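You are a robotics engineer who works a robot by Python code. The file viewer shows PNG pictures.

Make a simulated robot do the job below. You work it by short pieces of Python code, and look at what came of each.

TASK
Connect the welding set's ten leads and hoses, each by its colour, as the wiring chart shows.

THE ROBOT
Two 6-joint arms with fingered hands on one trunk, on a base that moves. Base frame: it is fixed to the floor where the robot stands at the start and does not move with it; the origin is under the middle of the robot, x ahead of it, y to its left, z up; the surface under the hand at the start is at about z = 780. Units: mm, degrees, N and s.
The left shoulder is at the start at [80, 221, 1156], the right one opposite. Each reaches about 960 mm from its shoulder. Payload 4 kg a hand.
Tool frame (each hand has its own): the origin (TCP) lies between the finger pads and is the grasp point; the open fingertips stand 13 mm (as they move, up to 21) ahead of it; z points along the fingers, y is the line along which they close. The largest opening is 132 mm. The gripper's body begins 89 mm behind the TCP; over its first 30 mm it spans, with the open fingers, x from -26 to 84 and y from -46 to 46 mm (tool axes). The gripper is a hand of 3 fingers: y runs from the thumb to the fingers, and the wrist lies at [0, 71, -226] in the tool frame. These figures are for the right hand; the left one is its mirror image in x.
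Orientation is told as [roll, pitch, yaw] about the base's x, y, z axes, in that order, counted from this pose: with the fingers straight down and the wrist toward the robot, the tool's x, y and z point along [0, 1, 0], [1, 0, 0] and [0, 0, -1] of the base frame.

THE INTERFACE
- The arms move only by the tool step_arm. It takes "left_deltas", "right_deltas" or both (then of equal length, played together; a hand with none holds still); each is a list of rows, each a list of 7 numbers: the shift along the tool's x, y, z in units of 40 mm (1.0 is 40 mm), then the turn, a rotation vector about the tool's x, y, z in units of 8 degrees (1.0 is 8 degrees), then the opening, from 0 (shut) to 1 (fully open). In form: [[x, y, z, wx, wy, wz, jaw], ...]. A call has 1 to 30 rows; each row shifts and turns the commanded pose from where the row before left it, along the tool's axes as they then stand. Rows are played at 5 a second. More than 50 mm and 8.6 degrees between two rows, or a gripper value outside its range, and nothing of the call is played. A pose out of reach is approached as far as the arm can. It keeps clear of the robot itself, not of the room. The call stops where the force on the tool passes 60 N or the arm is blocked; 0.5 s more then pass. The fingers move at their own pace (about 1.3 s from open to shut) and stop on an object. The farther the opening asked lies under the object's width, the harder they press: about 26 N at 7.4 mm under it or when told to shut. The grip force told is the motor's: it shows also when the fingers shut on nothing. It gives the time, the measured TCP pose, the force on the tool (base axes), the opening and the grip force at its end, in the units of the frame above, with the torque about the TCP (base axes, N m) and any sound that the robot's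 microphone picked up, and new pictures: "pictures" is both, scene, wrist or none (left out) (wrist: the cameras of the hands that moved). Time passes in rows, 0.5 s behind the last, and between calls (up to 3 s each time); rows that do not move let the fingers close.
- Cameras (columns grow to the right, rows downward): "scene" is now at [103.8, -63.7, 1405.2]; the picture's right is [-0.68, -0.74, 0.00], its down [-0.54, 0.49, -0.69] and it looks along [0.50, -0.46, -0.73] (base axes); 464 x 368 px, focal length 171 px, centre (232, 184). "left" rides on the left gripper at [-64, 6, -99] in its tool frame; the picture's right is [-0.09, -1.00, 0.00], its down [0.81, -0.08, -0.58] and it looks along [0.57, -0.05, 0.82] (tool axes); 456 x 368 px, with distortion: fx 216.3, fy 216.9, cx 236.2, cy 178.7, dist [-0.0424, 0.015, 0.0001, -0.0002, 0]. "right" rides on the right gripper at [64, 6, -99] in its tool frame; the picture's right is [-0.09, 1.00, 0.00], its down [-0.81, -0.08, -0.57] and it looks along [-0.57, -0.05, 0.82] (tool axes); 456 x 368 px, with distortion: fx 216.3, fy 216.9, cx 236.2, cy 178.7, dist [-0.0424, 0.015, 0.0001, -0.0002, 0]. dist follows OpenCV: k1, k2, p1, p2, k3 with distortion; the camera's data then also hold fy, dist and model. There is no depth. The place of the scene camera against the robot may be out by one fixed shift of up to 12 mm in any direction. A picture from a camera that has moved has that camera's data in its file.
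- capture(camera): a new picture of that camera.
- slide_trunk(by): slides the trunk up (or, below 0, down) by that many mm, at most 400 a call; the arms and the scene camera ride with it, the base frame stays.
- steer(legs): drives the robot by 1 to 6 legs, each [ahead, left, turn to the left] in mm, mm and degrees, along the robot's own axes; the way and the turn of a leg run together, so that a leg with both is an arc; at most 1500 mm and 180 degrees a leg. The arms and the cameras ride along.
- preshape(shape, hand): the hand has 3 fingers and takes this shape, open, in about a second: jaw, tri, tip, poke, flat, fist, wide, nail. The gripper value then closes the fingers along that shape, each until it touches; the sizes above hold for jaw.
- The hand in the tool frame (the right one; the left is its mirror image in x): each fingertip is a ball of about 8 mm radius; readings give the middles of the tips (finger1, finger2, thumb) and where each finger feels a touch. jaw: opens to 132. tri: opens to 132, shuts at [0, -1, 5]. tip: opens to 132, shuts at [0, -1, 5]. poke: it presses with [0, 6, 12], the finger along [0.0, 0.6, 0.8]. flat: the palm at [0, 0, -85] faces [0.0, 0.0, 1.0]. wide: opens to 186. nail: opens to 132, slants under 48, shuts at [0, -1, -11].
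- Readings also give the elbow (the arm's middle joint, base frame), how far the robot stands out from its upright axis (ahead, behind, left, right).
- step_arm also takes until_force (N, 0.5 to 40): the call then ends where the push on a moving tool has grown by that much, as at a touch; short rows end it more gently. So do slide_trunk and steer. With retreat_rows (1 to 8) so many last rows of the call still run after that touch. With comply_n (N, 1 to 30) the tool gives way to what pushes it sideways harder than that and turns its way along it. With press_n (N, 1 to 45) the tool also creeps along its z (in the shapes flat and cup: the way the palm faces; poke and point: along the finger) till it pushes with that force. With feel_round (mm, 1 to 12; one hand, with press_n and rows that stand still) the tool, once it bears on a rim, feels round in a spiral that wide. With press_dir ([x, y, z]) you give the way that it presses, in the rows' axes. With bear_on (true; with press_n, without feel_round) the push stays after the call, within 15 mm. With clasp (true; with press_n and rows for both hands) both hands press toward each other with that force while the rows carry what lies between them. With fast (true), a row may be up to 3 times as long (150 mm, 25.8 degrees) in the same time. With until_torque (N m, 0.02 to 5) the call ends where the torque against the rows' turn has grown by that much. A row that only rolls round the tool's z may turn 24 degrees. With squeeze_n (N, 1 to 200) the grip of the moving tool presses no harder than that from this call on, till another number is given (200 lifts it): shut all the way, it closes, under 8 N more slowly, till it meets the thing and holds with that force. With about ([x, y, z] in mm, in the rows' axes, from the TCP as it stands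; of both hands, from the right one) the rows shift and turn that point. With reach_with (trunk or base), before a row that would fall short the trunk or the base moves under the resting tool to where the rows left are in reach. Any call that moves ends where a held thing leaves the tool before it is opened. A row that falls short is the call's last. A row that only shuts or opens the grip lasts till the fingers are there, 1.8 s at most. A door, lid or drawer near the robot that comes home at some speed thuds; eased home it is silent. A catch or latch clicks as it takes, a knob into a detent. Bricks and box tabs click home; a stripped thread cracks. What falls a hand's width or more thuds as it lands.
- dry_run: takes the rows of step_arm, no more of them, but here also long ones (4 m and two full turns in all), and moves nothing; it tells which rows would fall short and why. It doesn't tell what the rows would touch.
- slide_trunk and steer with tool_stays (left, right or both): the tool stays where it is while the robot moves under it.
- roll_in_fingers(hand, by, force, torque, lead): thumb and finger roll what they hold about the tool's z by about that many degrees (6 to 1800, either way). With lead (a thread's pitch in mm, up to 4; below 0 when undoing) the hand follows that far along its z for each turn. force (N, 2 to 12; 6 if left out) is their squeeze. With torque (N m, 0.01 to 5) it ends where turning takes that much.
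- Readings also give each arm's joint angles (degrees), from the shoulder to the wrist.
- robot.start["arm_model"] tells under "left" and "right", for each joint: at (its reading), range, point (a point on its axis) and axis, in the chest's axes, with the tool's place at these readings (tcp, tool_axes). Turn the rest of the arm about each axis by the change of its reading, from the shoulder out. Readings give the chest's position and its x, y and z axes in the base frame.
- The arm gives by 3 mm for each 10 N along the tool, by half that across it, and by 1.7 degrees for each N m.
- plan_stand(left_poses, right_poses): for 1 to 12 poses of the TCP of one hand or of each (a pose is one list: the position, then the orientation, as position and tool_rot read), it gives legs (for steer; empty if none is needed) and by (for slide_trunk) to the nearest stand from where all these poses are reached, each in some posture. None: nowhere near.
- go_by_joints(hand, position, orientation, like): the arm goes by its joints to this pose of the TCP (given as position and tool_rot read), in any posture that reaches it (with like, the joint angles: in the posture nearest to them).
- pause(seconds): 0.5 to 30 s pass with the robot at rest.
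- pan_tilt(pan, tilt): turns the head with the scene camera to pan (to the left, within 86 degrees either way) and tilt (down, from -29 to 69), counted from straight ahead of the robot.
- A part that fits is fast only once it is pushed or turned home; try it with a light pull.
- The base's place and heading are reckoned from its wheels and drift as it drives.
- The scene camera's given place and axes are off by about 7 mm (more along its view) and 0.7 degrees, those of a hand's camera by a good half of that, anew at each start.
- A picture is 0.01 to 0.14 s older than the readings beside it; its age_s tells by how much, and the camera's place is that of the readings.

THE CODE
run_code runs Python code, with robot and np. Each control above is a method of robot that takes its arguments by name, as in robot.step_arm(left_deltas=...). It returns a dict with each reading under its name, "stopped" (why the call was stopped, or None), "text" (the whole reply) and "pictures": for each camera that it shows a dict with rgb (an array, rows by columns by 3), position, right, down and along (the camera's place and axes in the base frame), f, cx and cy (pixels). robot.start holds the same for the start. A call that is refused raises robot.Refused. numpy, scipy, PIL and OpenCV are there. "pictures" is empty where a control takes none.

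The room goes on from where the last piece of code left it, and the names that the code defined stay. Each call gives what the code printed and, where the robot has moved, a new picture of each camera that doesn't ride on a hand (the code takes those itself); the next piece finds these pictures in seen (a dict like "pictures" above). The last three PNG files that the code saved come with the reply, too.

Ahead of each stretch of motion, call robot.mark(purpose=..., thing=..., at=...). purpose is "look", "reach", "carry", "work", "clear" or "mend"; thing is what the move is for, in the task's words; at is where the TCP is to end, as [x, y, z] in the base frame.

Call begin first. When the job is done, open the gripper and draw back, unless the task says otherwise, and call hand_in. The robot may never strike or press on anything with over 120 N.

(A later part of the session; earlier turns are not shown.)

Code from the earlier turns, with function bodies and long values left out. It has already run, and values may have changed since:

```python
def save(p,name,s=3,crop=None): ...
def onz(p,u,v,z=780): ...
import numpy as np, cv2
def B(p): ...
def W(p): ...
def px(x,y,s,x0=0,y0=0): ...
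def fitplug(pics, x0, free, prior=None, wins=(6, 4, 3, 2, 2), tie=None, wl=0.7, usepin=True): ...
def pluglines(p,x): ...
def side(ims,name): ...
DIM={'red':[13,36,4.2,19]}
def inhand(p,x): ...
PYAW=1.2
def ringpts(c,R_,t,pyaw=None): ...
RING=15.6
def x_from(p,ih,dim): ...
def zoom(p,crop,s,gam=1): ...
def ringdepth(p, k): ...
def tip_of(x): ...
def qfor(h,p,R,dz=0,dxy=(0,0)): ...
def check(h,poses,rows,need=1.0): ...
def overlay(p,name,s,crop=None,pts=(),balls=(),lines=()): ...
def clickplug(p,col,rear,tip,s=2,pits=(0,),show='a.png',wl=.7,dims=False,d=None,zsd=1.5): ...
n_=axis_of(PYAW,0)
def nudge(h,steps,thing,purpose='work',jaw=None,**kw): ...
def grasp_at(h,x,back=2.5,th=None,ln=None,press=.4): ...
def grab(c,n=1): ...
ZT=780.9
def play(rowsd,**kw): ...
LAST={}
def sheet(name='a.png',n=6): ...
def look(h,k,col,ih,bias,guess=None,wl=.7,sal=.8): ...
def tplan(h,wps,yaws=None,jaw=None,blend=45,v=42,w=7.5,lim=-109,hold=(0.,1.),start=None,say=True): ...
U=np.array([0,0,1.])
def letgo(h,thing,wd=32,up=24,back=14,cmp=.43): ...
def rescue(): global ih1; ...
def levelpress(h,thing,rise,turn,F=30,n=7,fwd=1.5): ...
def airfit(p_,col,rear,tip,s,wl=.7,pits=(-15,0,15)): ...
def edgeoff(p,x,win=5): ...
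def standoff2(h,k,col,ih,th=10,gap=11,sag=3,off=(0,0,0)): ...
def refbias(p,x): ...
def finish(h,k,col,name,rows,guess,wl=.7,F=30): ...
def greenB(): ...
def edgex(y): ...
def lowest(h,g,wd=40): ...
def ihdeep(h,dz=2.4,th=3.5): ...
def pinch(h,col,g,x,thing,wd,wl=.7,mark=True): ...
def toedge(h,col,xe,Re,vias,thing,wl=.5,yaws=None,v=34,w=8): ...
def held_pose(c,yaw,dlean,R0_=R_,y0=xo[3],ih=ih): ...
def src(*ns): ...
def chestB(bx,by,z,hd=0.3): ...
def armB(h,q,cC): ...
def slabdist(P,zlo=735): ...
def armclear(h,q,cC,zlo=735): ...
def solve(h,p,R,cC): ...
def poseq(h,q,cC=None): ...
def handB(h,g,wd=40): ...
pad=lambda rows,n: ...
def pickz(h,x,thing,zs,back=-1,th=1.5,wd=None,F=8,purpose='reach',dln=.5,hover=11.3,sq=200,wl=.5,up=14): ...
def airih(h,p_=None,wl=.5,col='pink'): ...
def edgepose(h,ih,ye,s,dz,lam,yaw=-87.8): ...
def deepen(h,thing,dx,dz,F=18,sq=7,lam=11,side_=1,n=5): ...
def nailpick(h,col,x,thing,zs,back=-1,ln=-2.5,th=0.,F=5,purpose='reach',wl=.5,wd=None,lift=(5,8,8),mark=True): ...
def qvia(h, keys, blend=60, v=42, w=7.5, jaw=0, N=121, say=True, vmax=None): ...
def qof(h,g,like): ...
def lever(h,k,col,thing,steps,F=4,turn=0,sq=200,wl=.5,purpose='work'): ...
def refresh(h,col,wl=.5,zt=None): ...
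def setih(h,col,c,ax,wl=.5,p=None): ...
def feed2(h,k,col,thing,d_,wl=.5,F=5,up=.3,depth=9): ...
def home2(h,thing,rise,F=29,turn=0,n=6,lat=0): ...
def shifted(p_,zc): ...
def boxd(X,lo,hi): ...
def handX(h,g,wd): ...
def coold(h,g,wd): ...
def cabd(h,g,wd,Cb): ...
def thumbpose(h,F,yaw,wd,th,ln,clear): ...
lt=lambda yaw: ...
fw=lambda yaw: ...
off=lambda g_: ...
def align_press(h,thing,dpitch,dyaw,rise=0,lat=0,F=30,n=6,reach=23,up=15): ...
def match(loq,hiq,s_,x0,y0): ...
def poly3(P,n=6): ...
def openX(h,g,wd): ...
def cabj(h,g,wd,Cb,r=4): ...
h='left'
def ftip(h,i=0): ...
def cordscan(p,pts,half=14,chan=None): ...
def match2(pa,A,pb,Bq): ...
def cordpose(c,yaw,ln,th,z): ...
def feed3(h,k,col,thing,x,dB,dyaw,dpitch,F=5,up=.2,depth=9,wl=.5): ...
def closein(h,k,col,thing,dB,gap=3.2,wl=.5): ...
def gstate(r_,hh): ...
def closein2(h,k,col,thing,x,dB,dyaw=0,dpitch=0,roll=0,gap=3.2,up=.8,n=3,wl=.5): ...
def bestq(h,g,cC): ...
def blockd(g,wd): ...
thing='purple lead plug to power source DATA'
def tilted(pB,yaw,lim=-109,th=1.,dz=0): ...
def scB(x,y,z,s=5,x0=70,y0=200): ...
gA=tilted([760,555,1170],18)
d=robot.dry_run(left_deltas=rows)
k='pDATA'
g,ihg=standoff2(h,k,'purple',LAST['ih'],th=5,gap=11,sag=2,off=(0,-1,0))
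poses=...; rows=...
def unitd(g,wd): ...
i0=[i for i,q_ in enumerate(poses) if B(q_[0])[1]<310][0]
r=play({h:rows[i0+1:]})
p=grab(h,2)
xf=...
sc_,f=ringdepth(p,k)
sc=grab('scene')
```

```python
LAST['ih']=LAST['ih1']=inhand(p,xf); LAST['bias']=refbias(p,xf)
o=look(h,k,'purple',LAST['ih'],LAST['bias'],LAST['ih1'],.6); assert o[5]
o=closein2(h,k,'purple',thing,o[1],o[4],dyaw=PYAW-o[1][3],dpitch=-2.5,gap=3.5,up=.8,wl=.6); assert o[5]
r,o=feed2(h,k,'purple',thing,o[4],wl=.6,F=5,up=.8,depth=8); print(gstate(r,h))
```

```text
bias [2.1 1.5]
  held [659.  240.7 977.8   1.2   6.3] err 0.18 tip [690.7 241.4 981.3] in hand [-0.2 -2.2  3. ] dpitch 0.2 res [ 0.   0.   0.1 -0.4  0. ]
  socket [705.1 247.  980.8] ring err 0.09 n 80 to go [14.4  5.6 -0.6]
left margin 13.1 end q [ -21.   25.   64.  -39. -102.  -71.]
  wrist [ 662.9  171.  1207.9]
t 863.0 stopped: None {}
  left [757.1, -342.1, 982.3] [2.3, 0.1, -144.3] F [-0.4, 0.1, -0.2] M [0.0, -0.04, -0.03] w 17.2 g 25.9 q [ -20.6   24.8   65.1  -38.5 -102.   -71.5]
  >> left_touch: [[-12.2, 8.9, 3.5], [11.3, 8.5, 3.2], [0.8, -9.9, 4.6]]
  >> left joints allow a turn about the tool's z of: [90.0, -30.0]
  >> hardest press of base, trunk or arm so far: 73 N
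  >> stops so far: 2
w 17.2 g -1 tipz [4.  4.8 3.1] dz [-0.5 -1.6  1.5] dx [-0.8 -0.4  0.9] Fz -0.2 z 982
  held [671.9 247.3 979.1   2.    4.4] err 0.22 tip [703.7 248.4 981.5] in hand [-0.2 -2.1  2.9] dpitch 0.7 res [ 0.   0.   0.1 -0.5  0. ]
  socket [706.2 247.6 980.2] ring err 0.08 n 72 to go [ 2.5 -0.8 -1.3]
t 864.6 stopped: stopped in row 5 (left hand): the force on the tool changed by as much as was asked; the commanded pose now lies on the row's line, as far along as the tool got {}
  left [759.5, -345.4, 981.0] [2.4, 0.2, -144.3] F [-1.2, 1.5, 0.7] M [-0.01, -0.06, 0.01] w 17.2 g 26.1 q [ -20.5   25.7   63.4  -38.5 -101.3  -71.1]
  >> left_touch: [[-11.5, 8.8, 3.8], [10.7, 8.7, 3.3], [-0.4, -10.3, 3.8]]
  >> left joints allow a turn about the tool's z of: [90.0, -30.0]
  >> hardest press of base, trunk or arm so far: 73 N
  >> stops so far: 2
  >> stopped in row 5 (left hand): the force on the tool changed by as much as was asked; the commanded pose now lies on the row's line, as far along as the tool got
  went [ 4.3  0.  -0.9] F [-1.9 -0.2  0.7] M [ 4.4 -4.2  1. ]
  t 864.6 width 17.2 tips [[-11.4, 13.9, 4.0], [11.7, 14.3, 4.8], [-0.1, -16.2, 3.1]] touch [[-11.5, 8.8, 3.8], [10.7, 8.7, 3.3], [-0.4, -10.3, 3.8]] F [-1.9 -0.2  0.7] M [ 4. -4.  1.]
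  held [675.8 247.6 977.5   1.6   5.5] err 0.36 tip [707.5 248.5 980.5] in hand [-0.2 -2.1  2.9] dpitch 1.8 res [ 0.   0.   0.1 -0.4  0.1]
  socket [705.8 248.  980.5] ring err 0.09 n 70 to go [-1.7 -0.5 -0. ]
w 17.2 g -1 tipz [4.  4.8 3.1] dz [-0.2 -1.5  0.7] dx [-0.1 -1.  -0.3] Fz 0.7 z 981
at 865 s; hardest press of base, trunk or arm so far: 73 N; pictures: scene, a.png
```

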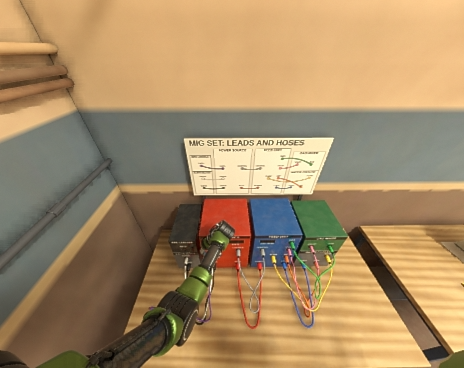

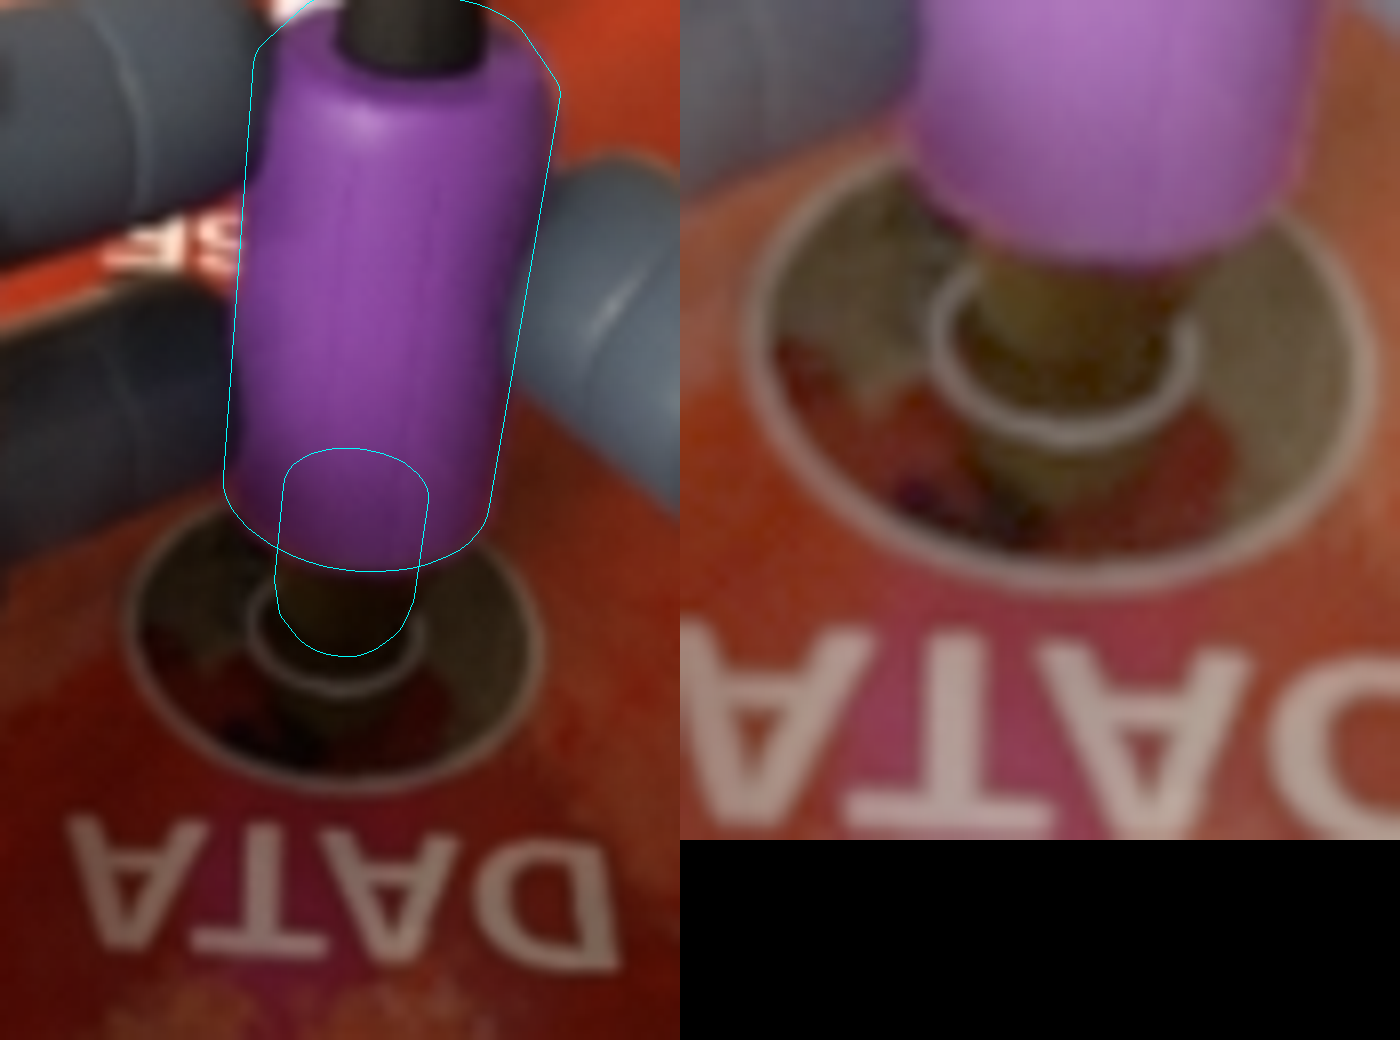

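```python
r,o=lever(h,k,'purple',thing,[(0,-.5,1.4),(0,0,.9),(0,0,.8),(0,0,.6)],F=6,wl=.6); print(gstate(r,h)); sheet(n=3)
```

```text
t 865.7 stopped: None {}
  left [760.1, -347.5, 984.0] [2.4, 0.2, -144.4] F [-1.6, 1.6, -2.2] M [0.02, -0.01, -0.07] w 17.2 g 26.1 q [ -20.4   26.1   63.4  -38.5 -101.5  -71.4]
  >> left_touch: [[-12.5, 8.9, 3.4], [10.8, 8.8, 3.9], [0.2, -9.8, 4.0]]
  >> left joints allow a turn about the tool's z of: [90.0, -30.0]
  >> hardest press of base, trunk or arm so far: 73 N
  >> stops so far: 2
  t 865.7 width 17.2 tips [[-11.4, 13.9, 4.0], [11.7, 14.3, 4.8], [-0.1, -16.2, 3.1]] touch [[-12.5, 8.9, 3.4], [10.8, 8.8, 3.9], [0.2, -9.8, 4.0]] F [-2.2 -0.4 -2.2] M [ 2.  1. -7.]
  went [ 2.5 -0.9  3.6] None
  held [677.6 246.3 980.7   1.1   3.2] err 0.34 tip [709.4 246.9 982.4] in hand [-0.2 -2.   3.1] dpitch -0.5 res [ 0.   0.   0.1 -0.4 -0. ]
  socket [705.5 247.3 980.3] ring err 0.09 n 62 to go [-3.9  0.4 -2.1]
w 17.2 g -1 tipz [4.  4.8 3.1] dz [-0.6 -0.9  0.9] dx [-1.1 -0.9  0.3] Fz -2.2 z 984
at 866 s; hardest press of base, trunk or arm so far: 73 N; pictures: scene, a.png
```

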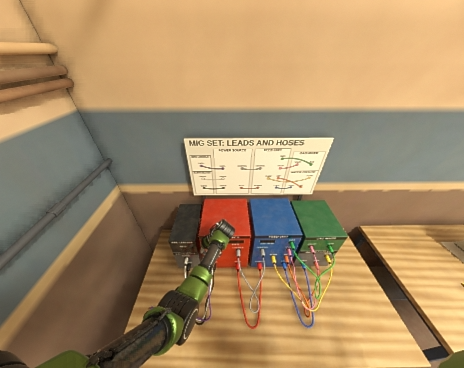

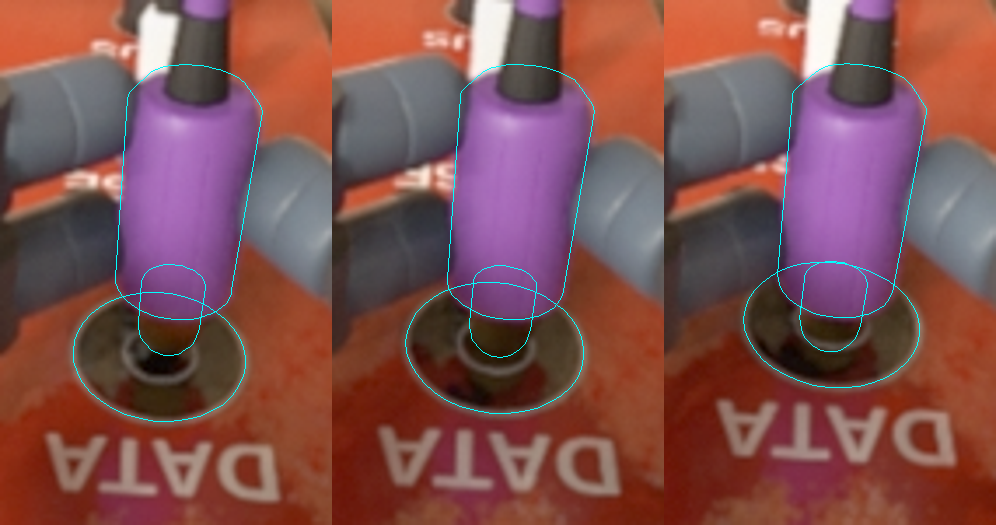

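```python
r,o=lever(h,k,'purple',thing,[(0,-.3,-.4),(0,0,-.3),(0,0,0)],F=11,wl=.6); print(gstate(r,h))
if o and o[4][0]<-6: r=home2(h,thing,-.3,F=27,n=9,turn=2.8)
else: sheet(n=3)
```

```text
t 866.9 stopped: None {}
  left [761.6, -349.4, 983.0] [2.3, 0.2, -144.3] F [-4.9, 6.2, -1.2] M [0.02, 0.01, -0.01] w 17.2 g 25.9 q [ -20.3   27.1   61.6  -38.4 -101.   -71.1]
  >> left_mean force: [-3.44, 4.14, -1.5]
  >> left_touch: [[-11.5, 8.7, 4.1], [10.3, 9.2, 4.1], [0.1, -10.6, 4.1]]
  >> right_mean force: [0.18, 0.3, -0.28]
  >> left joints allow a turn about the tool's z of: [90.0, -40.0]
  >> hardest press of base, trunk or arm so far: 73 N
  >> stops so far: 2
  t 866.9 width 17.2 tips [[-11.4, 13.9, 4.0], [11.7, 14.3, 4.8], [-0.1, -16.2, 3.1]] touch [[-11.5, 8.7, 4.1], [10.3, 9.2, 4.1], [0.1, -10.6, 4.1]] F [-7.9 -0.6 -1.2] M [ 0.  2. -1.]
  went [ 3.1  0.5 -0.8] None
  held [681.6 246.4 979.4   1.6   4.5] err 0.33 tip [713.4 247.3 981.9] in hand [-0.2 -2.   3.3] dpitch 1.0 res [ 0.   0.   0.1 -0.3  0.1]
  socket [705.5 247.4 979.8] ring err 0.11 n 56 to go [-7.8  0.2 -2.1]
w 17.2 g -1 tipz [4.  4.8 3.1] dz [ 0.1 -0.7  1. ] dx [-0.1 -1.4  0.2] Fz -1.2 z 983
t 868.8 stopped: None {'heard': 'snap'}
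  left [765.8, -355.4, 982.8] [4.3, 0.5, -144.5] F [-16.0, 21.2, -0.4] M [0.03, 0.0, -0.09] w 17.6 g 26.1 q [-20.3  27.6  60.3 -39.2 -98.9 -69.8]
  >> left_mean force: [-12.07, 16.19, -1.51]
  >> left_touch: [[-12.4, 9.2, 3.4], [12.8, 9.6, 3.9], [-0.2, -10.4, 2.8]]
  >> right_mean force: [0.14, -0.18, 0.13]
  >> left joints allow a turn about the tool's z of: [90.0, -60.0]
  >> heard: snap
  >> hardest press of base, trunk or arm so far: 73 N
  >> stops so far: 2
  t 868.8 width 17.6 tips [[-11.4, 13.9, 4.0], [11.7, 14.3, 4.8], [-0.1, -16.2, 3.1]] touch [[-12.4, 9.2, 3.4], [12.8, 9.6, 3.9], [-0.2, -10.4, 2.8]] F [-26.5  -1.4  -0.4] M [ 2.  2. -9.]
  went [6.4 0.5 0.1] snap
t 869.7 stopped: None {}
  left [764.8, -354.5, 983.0] [5.1, 0.5, -144.7] F [2.4, -0.1, -0.1] M [0.06, 0.06, -0.01] w 17.6 g 26.1 q [-20.7  25.7  63.8 -39.6 -99.6 -69.7]
  >> left_touch: [[-12.0, 8.3, 4.8], [12.3, 9.0, 3.9], [-0.4, -10.1, 3.0]]
  >> left joints allow a turn about the tool's z of: [100.0, -40.0]
  >> hardest press of base, trunk or arm so far: 73 N
  >> stops so far: 2
  pull: commanded 17.3, went [-1.2 -0.7  0.2] F [ 1.4  1.9 -0.1] width 17.6
at 870 s; hardest press of base, trunk or arm so far: 73 N; pictures: scene, a.png
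```

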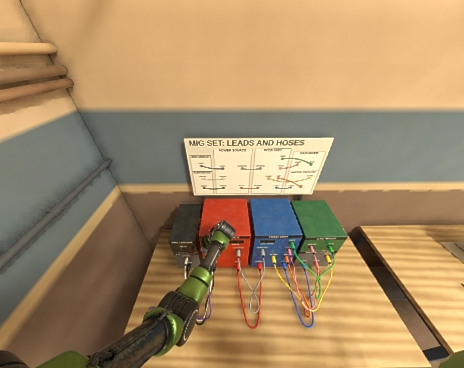

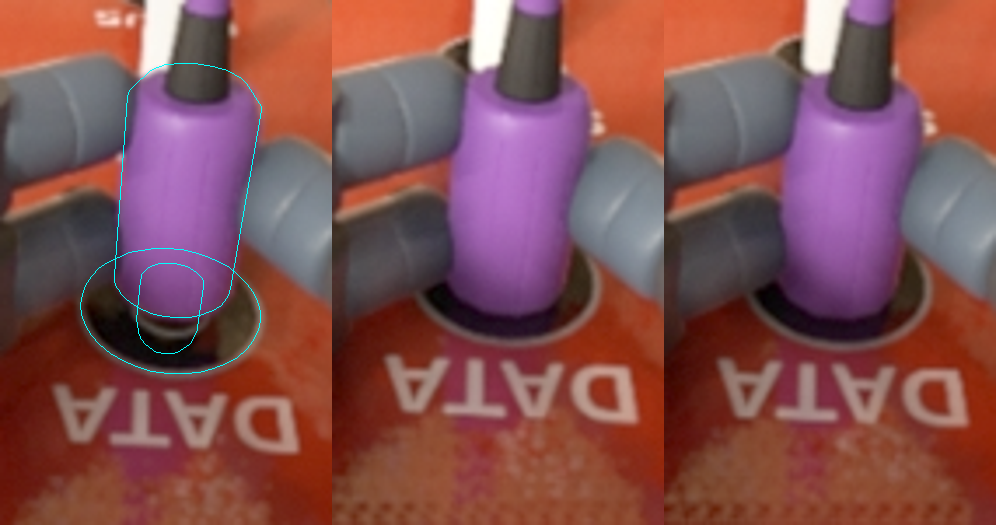

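```python
r=letgo(h,thing,wd=34,up=28,back=22)
sc=grab('scene'); zoom(sc,(130,285,190,335),16,.8).save('a.png')
```

```text
t 872.0 stopped: None {}
  left [748.5, -333.9, 1010.6] [5.3, 0.6, -144.6] F [0.0, 0.1, -0.6] M [0.01, 0.04, 0.0] w 34.1 g 0.0 q [ -21.9   21.1   75.4  -40.5 -105.8  -73.4]
  >> left joints allow a turn about the tool's z of: [100.0, -20.0]
  >> hardest press of base, trunk or arm so far: 73 N
  >> stops so far: 2
at 872 s; hardest press of base, trunk or arm so far: 73 N; pictures: scene, a.png
```

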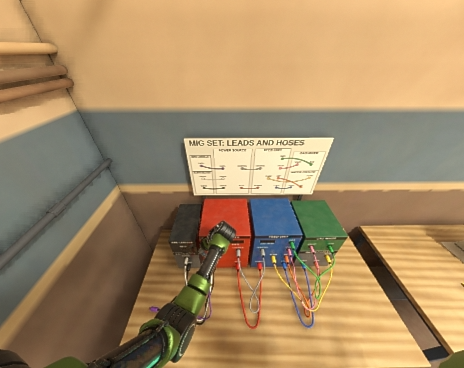

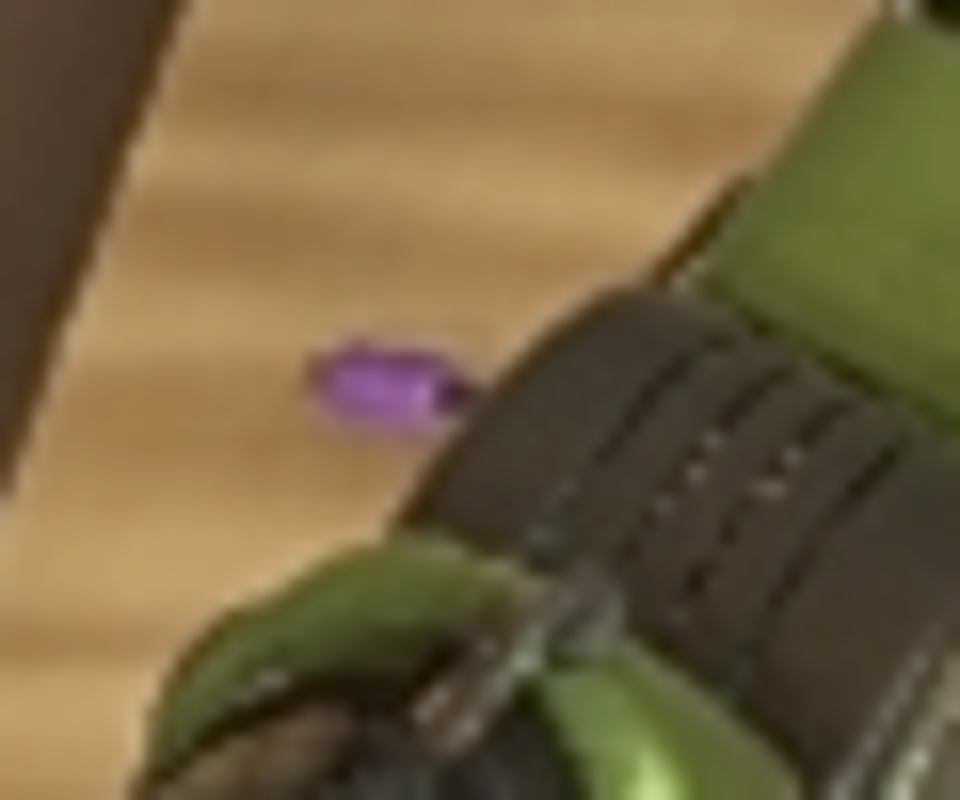

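```python
a_=B(onz(sc,*px(440,395,16,130,285),ZT+14)); b_=B(onz(sc,*px(325,380,16,130,285),ZT+10)); c_=(a_+b_)/2; yw=np.degrees(np.arctan2(*(b_-a_)[[1,0]])); print(c_,yw)
XP=np.r_[c_[:2],ZT+12,yw,-6,DIM['purple']]
gj=grasp_at(h,XP,back=.5,th=4,ln=0); gh=(gj[0]+30*U,gj[1]); print(B(gj[0]),qfor(h,*gj),qfor(h,*gh))
poses,rows=tplan(h,[(W([610,330,1020]),None),(W([520,470,930]),None),gh],jaw=30/132,blend=[60,80],v=40,lim=-110); check(h,poses,rows,.5)
print([B(q_[0]).round(0).tolist() for q_ in poses]); d=robot.dry_run(left_deltas=rows); print(d['text'][:60]); assert d['text'].startswith('every')
thing='second plug of purple lead'
robot.mark(purpose='reach',thing=thing,at=gj[0].round().tolist())
r=play({h:rows}); assert not r['stopped']; p=grab(h); save(p,'a.png',2)
```

```text
[483.3 534.8 792.9] 83.63083063833169
[483.3 534.8 797.1] (19.4, array([ 24.,  19.,  40., -18., -96., -27.])) (11.7, array([  24.,   14.,   53.,  -18., -103.,  -30.]))
  max tilt 14 left margin 5.9 end q [  24.   14.   53.  -18. -103.  -30.]
[[651.0, 259.0, 1012.0], [632.0, 291.0, 1016.0], [616.0, 319.0, 1014.0], [600.0, 345.0, 1007.0], [585.0, 369.0, 994.0], [570.0, 392.0, 980.0], [556.0, 414.0, 966.0], [542.0, 436.0, 950.0], [529.0, 457.0, 932.0], [516.0, 477.0, 912.0], [506.0, 494.0, 890.0], [497.0, 511.0, 865.0], [488.0, 527.0, 839.0], [483.0, 535.0, 827.0]]
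every row is in reach
left fingertips at the last pose, as n
t 876.1 stopped: None {}
  left [889.7, -21.6, 824.7] [-2.3, -0.1, -62.3] F [0.4, 0.5, 0.2] M [-0.02, 0.0, 0.0] w 29.2 g 0.1 q [  24.    13.7   53.8  -18.1 -103.3  -30.1]
  >> left joints allow a turn about the tool's z of: [140.0, -210.0]
  >> hardest press of base, trunk or arm so far: 73 N
  >> stops so far: 2
at 876 s; hardest press of base, trunk or arm so far: 73 N; pictures: scene, a.png
```

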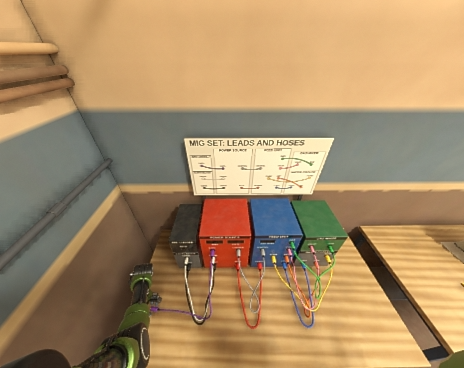

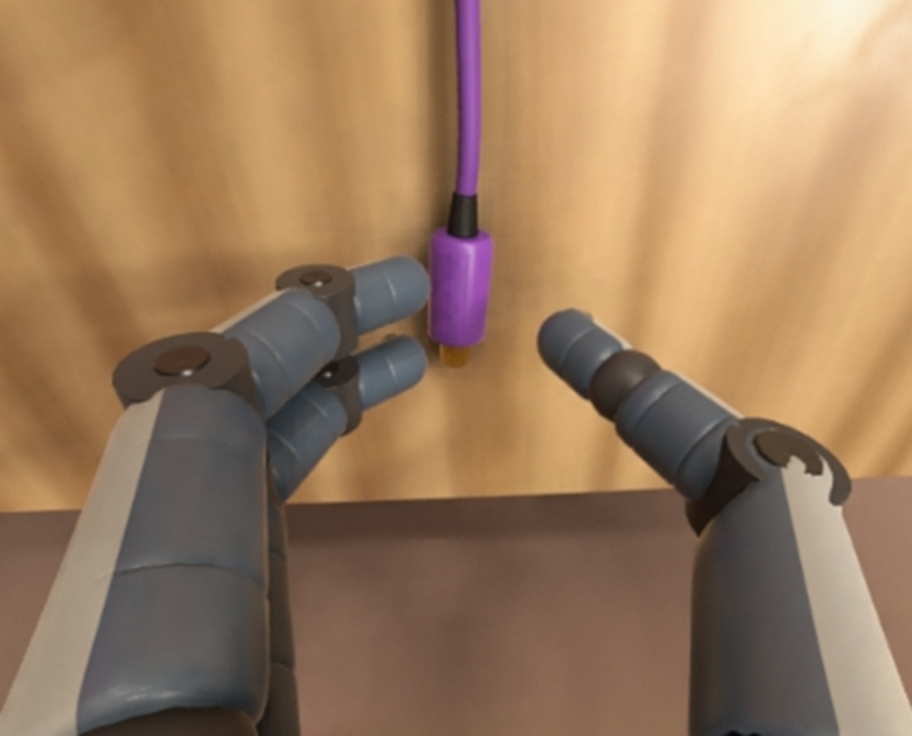

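```python
X=clickplug(p,'purple',(463,238),(454,366),2,wl=.5,show=None,pits=(0,-4,-8))
for pit in (0,-3,-6,-9,-12):
    x0=X.copy(); x0[4]=pit; x0[2]=ZT+9.7*np.cos(np.radians(pit))+17.7*abs(np.sin(np.radians(pit))); xx,e=fitplug([p],x0,[0,1,3],wins=(4,3,2,2),wl=.5); print(xx[:5],'%.3f'%e)
X3,e=fitplug([p],X,range(5),wins=(3,2,2),wl=.5); print(X3,e)
side([overlay(p,None,8,(200,90,265,195),lines=pluglines(p,X3)),zoom(p,(200,90,265,195),8,.7)],'a.png')
```

```text
purple [486.4 531.9 789.3  84.3   0.    9.7  35.4   5.3  14.2] err 0.17 click length 47.1
purple [486.4 531.8 790.8  84.2  -4.    9.7  35.4   5.3  14.2] err 0.24 click length 48.6
purple [486.4 533.2 789.   84.8  -8.    9.7  35.4   5.3  14.2] err 0.25 click length 50.4
[486.3 531.2 790.6  84.2   0. ] 0.187
[486.4 531.2 791.5  84.3  -3. ] 0.241
[486.4 531.2 792.4  84.3  -6. ] 0.362
[486.6 531.9 793.2  84.7  -9. ] 0.328
[486.5 530.8 794.1  85.2 -12. ] 0.646
[486.4 532.  789.   84.4   0.3   9.7  35.4   5.3  14.2] 0.1673051500820938
at 876 s; hardest press of base, trunk or arm so far: 73 N; pictures: a.png
```

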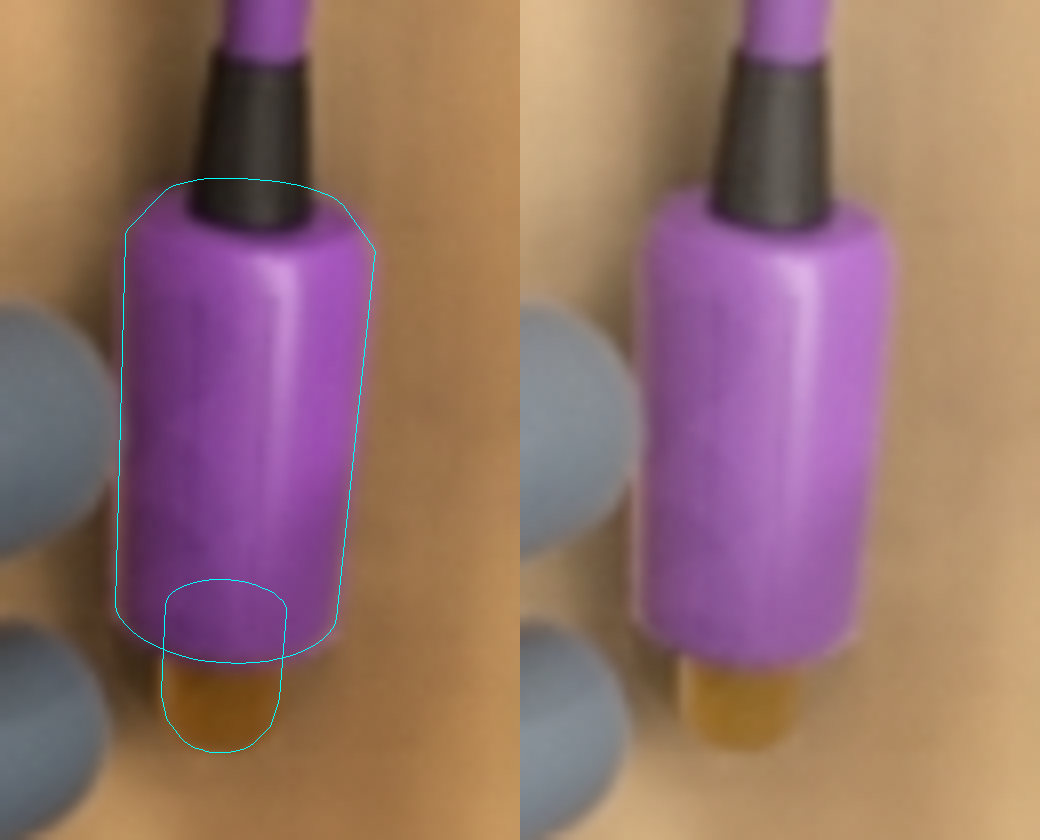

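```python
X2=np.r_[486.3,531.3,ZT+9.7,84.3,0,DIM['purple']]
r,ih=nailpick(h,'purple',X2,thing,zs=ZT-1,back=.2,th=1.2,ln=-.3,F=4,wd=29,wl=.5); print(gstate(r,h))
thing='purple lead plug to arc logger DATA'; k='logDATA'
r=nudge(h,[(0,0,2.5),(0,0,3),(0,0,4),(0,-1,5)],thing,purpose='carry',jaw=0); print(r['stopped'],gstate(r,h)); assert not r['stopped']
ih=setih(h,'purple',(-.3,-1.8,3.1),(1,0,.02),wl=.5); sheet(n=2)
```

```text
left margin 13.5 end q [ 21.  19.  40. -18. -95. -23.]
t 877.4 stopped: None {}
  left [891.1, -27.7, 798.5] [1.3, 0.6, -61.8] F [0.4, -1.1, 0.3] M [-0.04, 0.06, 0.01] w 29.2 g 0.0 q [ 21.6  17.2  43.5 -18.7 -97.  -23.5]
  >> left joints allow a turn about the tool's z of: [140.0, -210.0]
  >> hardest press of base, trunk or arm so far: 73 N
  >> stops so far: 2
  before [486.6 532.  798.5] aim [486.3 531.1 795. ] [-0.4  0.3  8. ]
t 879.6 stopped: None {}
  left [890.6, -28.7, 794.1] [1.1, 0.4, -61.7] F [0.6, -0.9, 2.7] M [-0.05, 0.01, 0.02] w 17.4 g 25.7 q [ 21.6  18.   41.5 -18.6 -95.8 -23.1]
  >> left_mean force: [0.31, -0.2, 1.42]
  >> left_touch: [[-12.4, 12.0, 5.9], [10.7, 10.2, 3.8], [-0.5, -7.3, 2.9]]
  >> right_mean force: [0.1, -0.02, 0.05]
  >> left joints allow a turn about the tool's z of: [140.0, -200.0]
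  >> hardest press of base, trunk or arm so far: 73 N
  >> stops so far: 2
  t 879.6 width 17.4 tips [[-12.8, 16.1, 5.5], [12.7, 15.5, 5.1], [0.8, -13.6, 3.5]] touch [[-12.4, 12.0, 5.9], [10.7, 10.2, 3.8], [-0.5, -7.3, 2.9]] F [ 1.1 -0.   2.7] M [-4. -4.  2.]
  bench [487.1 531.  794.1]
  gripped [487.  531.  790.7  83.9   0. ] err 0.16 [ 0.  -0.2  3.7] [100.    0.5   2.1]
  bias [1.  2.1]
w 17.4 g -1 tipz [5.5 5.1 3.5] dz [ 0.4 -1.3 -0.6] dx [ 0.4 -2.  -1.3] Fz 2.7 z 794
t 880.9 stopped: None {}
  left [889.6, -28.5, 807.8] [1.3, 0.6, -61.8] F [0.1, -0.2, -0.3] M [0.02, 0.05, -0.02] w 17.3 g 26.4 q [ 21.5  15.5  48.2 -18.8 -99.8 -24.3]
  >> left_touch: [[-11.7, 11.0, 4.6], [11.3, 10.7, 4.5], [-0.6, -8.0, 3.7]]
  >> left joints allow a turn about the tool's z of: [140.0, -210.0]
  >> hardest press of base, trunk or arm so far: 73 N
  >> stops so far: 2
  went [-0.9 -0.6 13.4] F [ 0.2 -0.  -0.3] M [-3.   4.5 -2. ]
None w 17.3 g -1 tipz [5.5 5.1 3.5] dz [-0.9 -0.6  0.2] dx [ 1.1 -1.4 -1.4] Fz -0.3 z 808
  bias [1.2 2.1]
  in hand [-0.5 -0.2  3.1] [100.    0.6   2. ] 0.13
at 881 s; hardest press of base, trunk or arm so far: 73 N; pictures: scene, a.png
```

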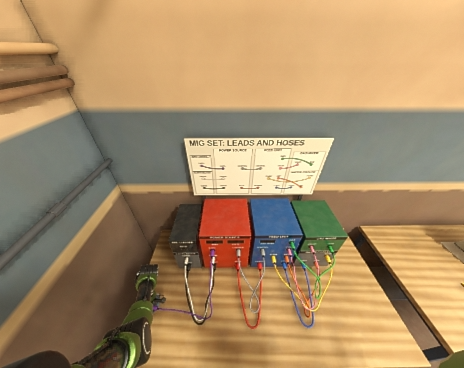

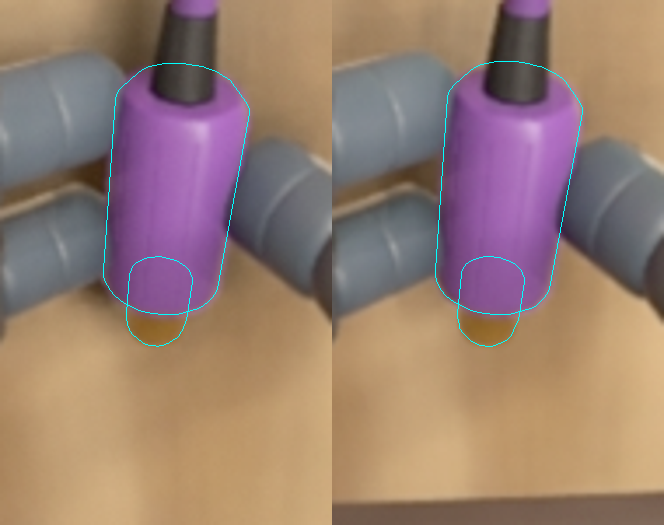

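```python
g,ihg=standoff2(h,k,'purple',ih,th=3,gap=10,sag=2,off=(1,0,.5)); print(B(g[0]),qfor(h,*g))
poses,rows=tplan(h,[(W([495,515,890]),None),(W([570,450,985]),None),(g[0]-n_*36+3*U,None),g],jaw=0,v=30,w=7,lim=-110,blend=[50,60,22],hold=(.05,.92)); check(h,poses,rows,.5)
print([(B(q_[0]).round().tolist(),unitd(q_,18)) for q_ in poses])
robot.mark(purpose='carry',thing=thing,at=g[0].round().tolist())
r=play({h:rows}); print(r['stopped'],gstate(r,h)); assert not r['stopped']
o=look(h,k,'purple',LAST['ih'],LAST['bias'],ihg,.6); p=o[0]
sc=grab('scene'); side([overlay(p,None,2,lines=LAST['pics'][-1][1]),zoom(sc,(110,200,260,338),6,.9)],'a.png'); sheet('b.png',n=2)
```

```text
[ 658.2  395.  1002.8] (17.8, array([ -5.,  17.,  79., -40., -97., -87.]))
  max tilt 4 left margin 5.4 end q [ -5.  17.  79. -40. -97. -87.]
[([488.0, 528.0, 823.0], 86), ([491.0, 522.0, 851.0], 85), ([496.0, 516.0, 876.0], 92), ([504.0, 508.0, 896.0], 99), ([514.0, 499.0, 913.0], 102), ([525.0, 489.0, 928.0], 106), ([536.0, 480.0, 941.0], 109), ([546.0, 470.0, 955.0], 102), ([558.0, 460.0, 967.0], 94), ([571.0, 448.0, 979.0], 85), ([585.0, 434.0, 990.0], 76), ([601.0, 416.0, 997.0], 65), ([622.0, 398.0, 1004.0], 50), ([646.0, 395.0, 1004.0], 27), ([658.0, 395.0, 1003.0], 15)]
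t 884.4 stopped: None {}
  left [873.9, -246.3, 1003.0] [2.9, 0.1, -143.4] F [0.6, -1.1, 0.2] M [0.0, -0.03, 0.02] w 17.2 g 25.6 q [ -4.5  16.8  80.5 -40.5 -97.6 -87.7]
  >> left_touch: [[-11.7, 11.6, 3.5], [11.0, 10.2, 3.6], [-0.4, -8.9, 3.6]]
  >> left joints allow a turn about the tool's z of: [80.0, -30.0]
  >> hardest press of base, trunk or arm so far: 73 N
  >> stops so far: 2
None w 17.2 g -1 tipz [5.5 4.6 3.5] dz [-2.  -1.   0.1] dx [ 1.1 -0.5 -1.2] Fz 0.2 z 1003
  held [657.9 395.7 999.4   3.1   2.9] err 0.20 tip [ 689.7  397.4 1001.1] in hand [-0.4 -0.5  3.1] dpitch 1.2 res [ 0.   0.   0.1 -0.4  0.1]
  socket [ 700.3  396.8 1000.8] ring err 0.10 n 79 to go [10.6 -0.6 -0.3]
at 884 s; hardest press of base, trunk or arm so far: 73 N; pictures: scene, a.png, b.png
```

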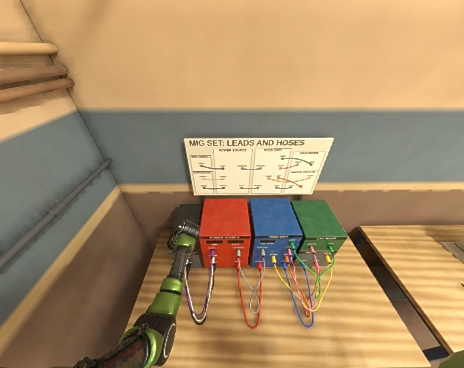

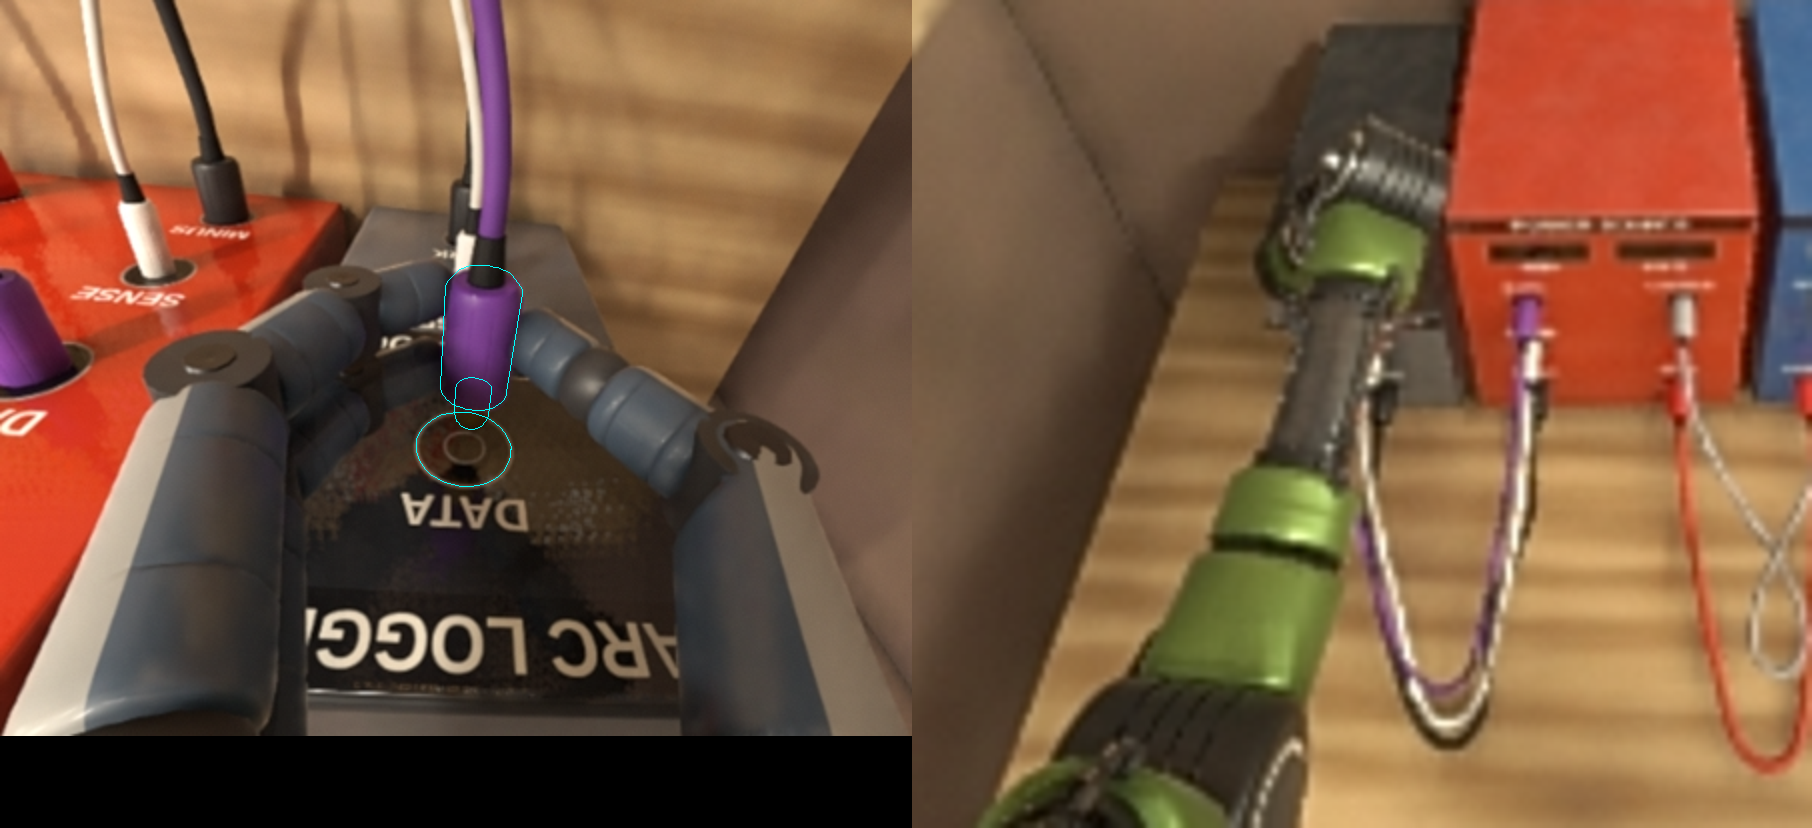

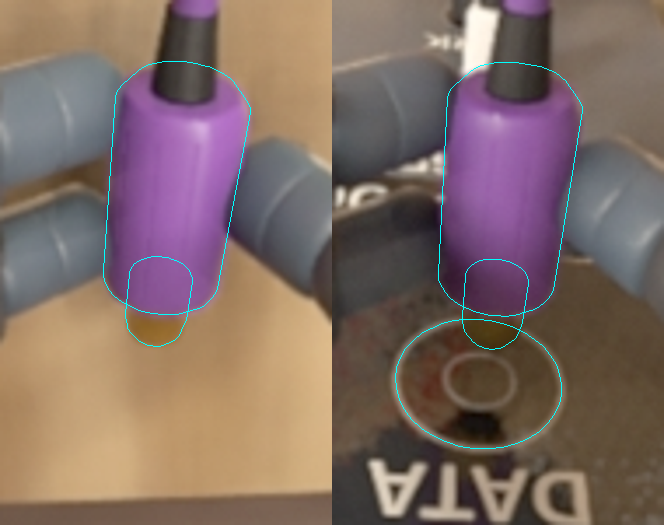

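```python
r,o=feed3(h,k,'purple',thing,o[1],o[4],PYAW-o[1][3],-.5,F=5,up=1.3,depth=8,wl=.6); print(gstate(r,h))
```

```text
t 886.0 stopped: None {}
  left [884.0, -260.5, 1003.1] [2.3, 0.1, -144.4] F [-2.9, 3.7, 0.1] M [-0.01, -0.01, 0.01] w 17.2 g 25.0 q [ -4.3  19.8  76.2 -40.4 -96.3 -88.2]
  >> left_touch: [[-13.2, 11.0, 4.7], [11.5, 9.5, 4.6], [0.5, -8.6, 3.5]]
  >> left joints allow a turn about the tool's z of: [80.0, -30.0]
  >> hardest press of base, trunk or arm so far: 73 N
  >> stops so far: 2
  t 886.0 width 17.2 tips [[-12.8, 16.1, 5.5], [11.0, 15.8, 3.7], [0.8, -13.6, 3.5]] touch [[-13.2, 11.0, 4.7], [11.5, 9.5, 4.6], [0.5, -8.6, 3.5]] F [-4.7 -0.3  0.1] M [ 0. -1.  1.]
  went [17.5  0.7  0.5]
  held [674.4 396.2 999.3   1.7   2.4] err 0.30 tip [ 706.2  397.2 1000.6] in hand [-0.4 -0.4  3.4] dpitch 1.4 res [ 0.   0.   0.1 -0.4  0.1]
  socket [ 700.8  397.2 1000.2] ring err 0.09 n 61 to go [-5.4  0.1 -0.5]
w 17.2 g -1 tipz [5.5 3.7 3.5] dz [-0.8  0.9  0. ] dx [-0.4  0.5 -0.3] Fz 0.1 z 1003
at 886 s; hardest press of base, trunk or arm so far: 73 N; pictures: scene, a.png
```

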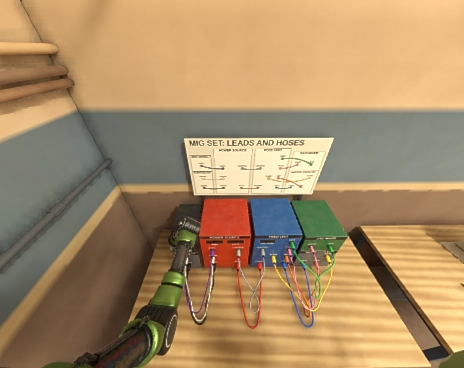

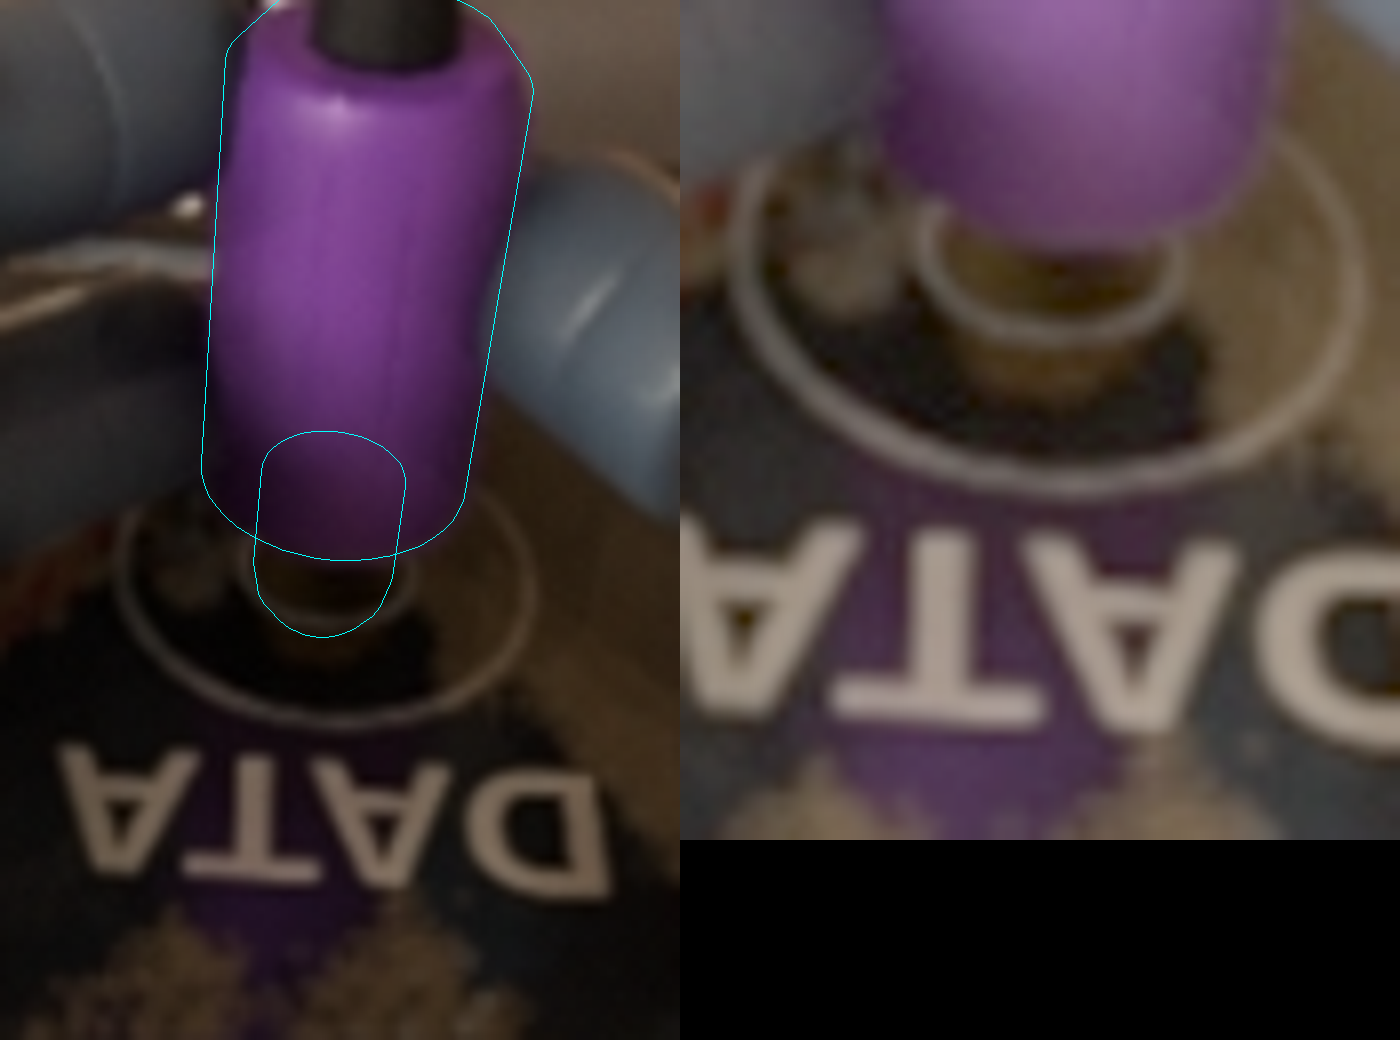

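```python
r=home2(h,thing,.2,F=27,n=10,turn=2.2)
```

```text
t 888.1 stopped: None {'heard': 'snap'}
  left [890.0, -267.5, 1002.9] [3.5, 0.0, -144.8] F [-16.7, 22.4, -0.8] M [0.05, 0.07, -0.2] w 17.2 g 26.1 q [ -4.1  21.2  73.8 -40.3 -94.5 -87.3]
  >> left_mean force: [-12.09, 14.95, -1.25]
  >> left_touch: [[-12.2, 11.2, 3.8], [13.3, 11.9, 3.7], [-0.1, -7.4, 2.8]]
  >> right_mean force: [0.0, -0.2, 0.03]
  >> left joints allow a turn about the tool's z of: [80.0, -40.0]
  >> heard: snap
  >> hardest press of base, trunk or arm so far: 73 N
  >> stops so far: 2
  t 888.1 width 17.2 tips [[-12.8, 16.1, 5.5], [12.1, 16.0, 4.7], [0.8, -13.6, 3.5]] touch [[-12.2, 11.2, 3.8], [13.3, 11.9, 3.7], [-0.1, -7.4, 2.8]] F [-27.9  -1.3  -0.8] M [ -3.   8. -20.]
  went [10.1  1.2  0.2] snap
t 889.0 stopped: None {}
  left [888.8, -265.5, 1003.8] [4.6, 0.1, -144.4] F [3.0, -1.8, -1.7] M [0.07, 0.06, 0.0] w 16.9 g 26.5 q [ -4.3  19.2  77.1 -40.5 -94.8 -86.9]
  >> left_touch: [[-12.2, 11.0, 3.7], [12.3, 10.8, 4.4], [0.3, -7.4, 2.6]]
  >> left joints allow a turn about the tool's z of: [80.0, -40.0]
  >> hardest press of base, trunk or arm so far: 73 N
  >> stops so far: 2
  pull: commanded 18.0, went [-1.7  0.6  0.7] F [ 3.2  1.5 -1.7] width 16.9
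at 889 s; hardest press of base, trunk or arm so far: 73 N; pictures: scene, a.png
```

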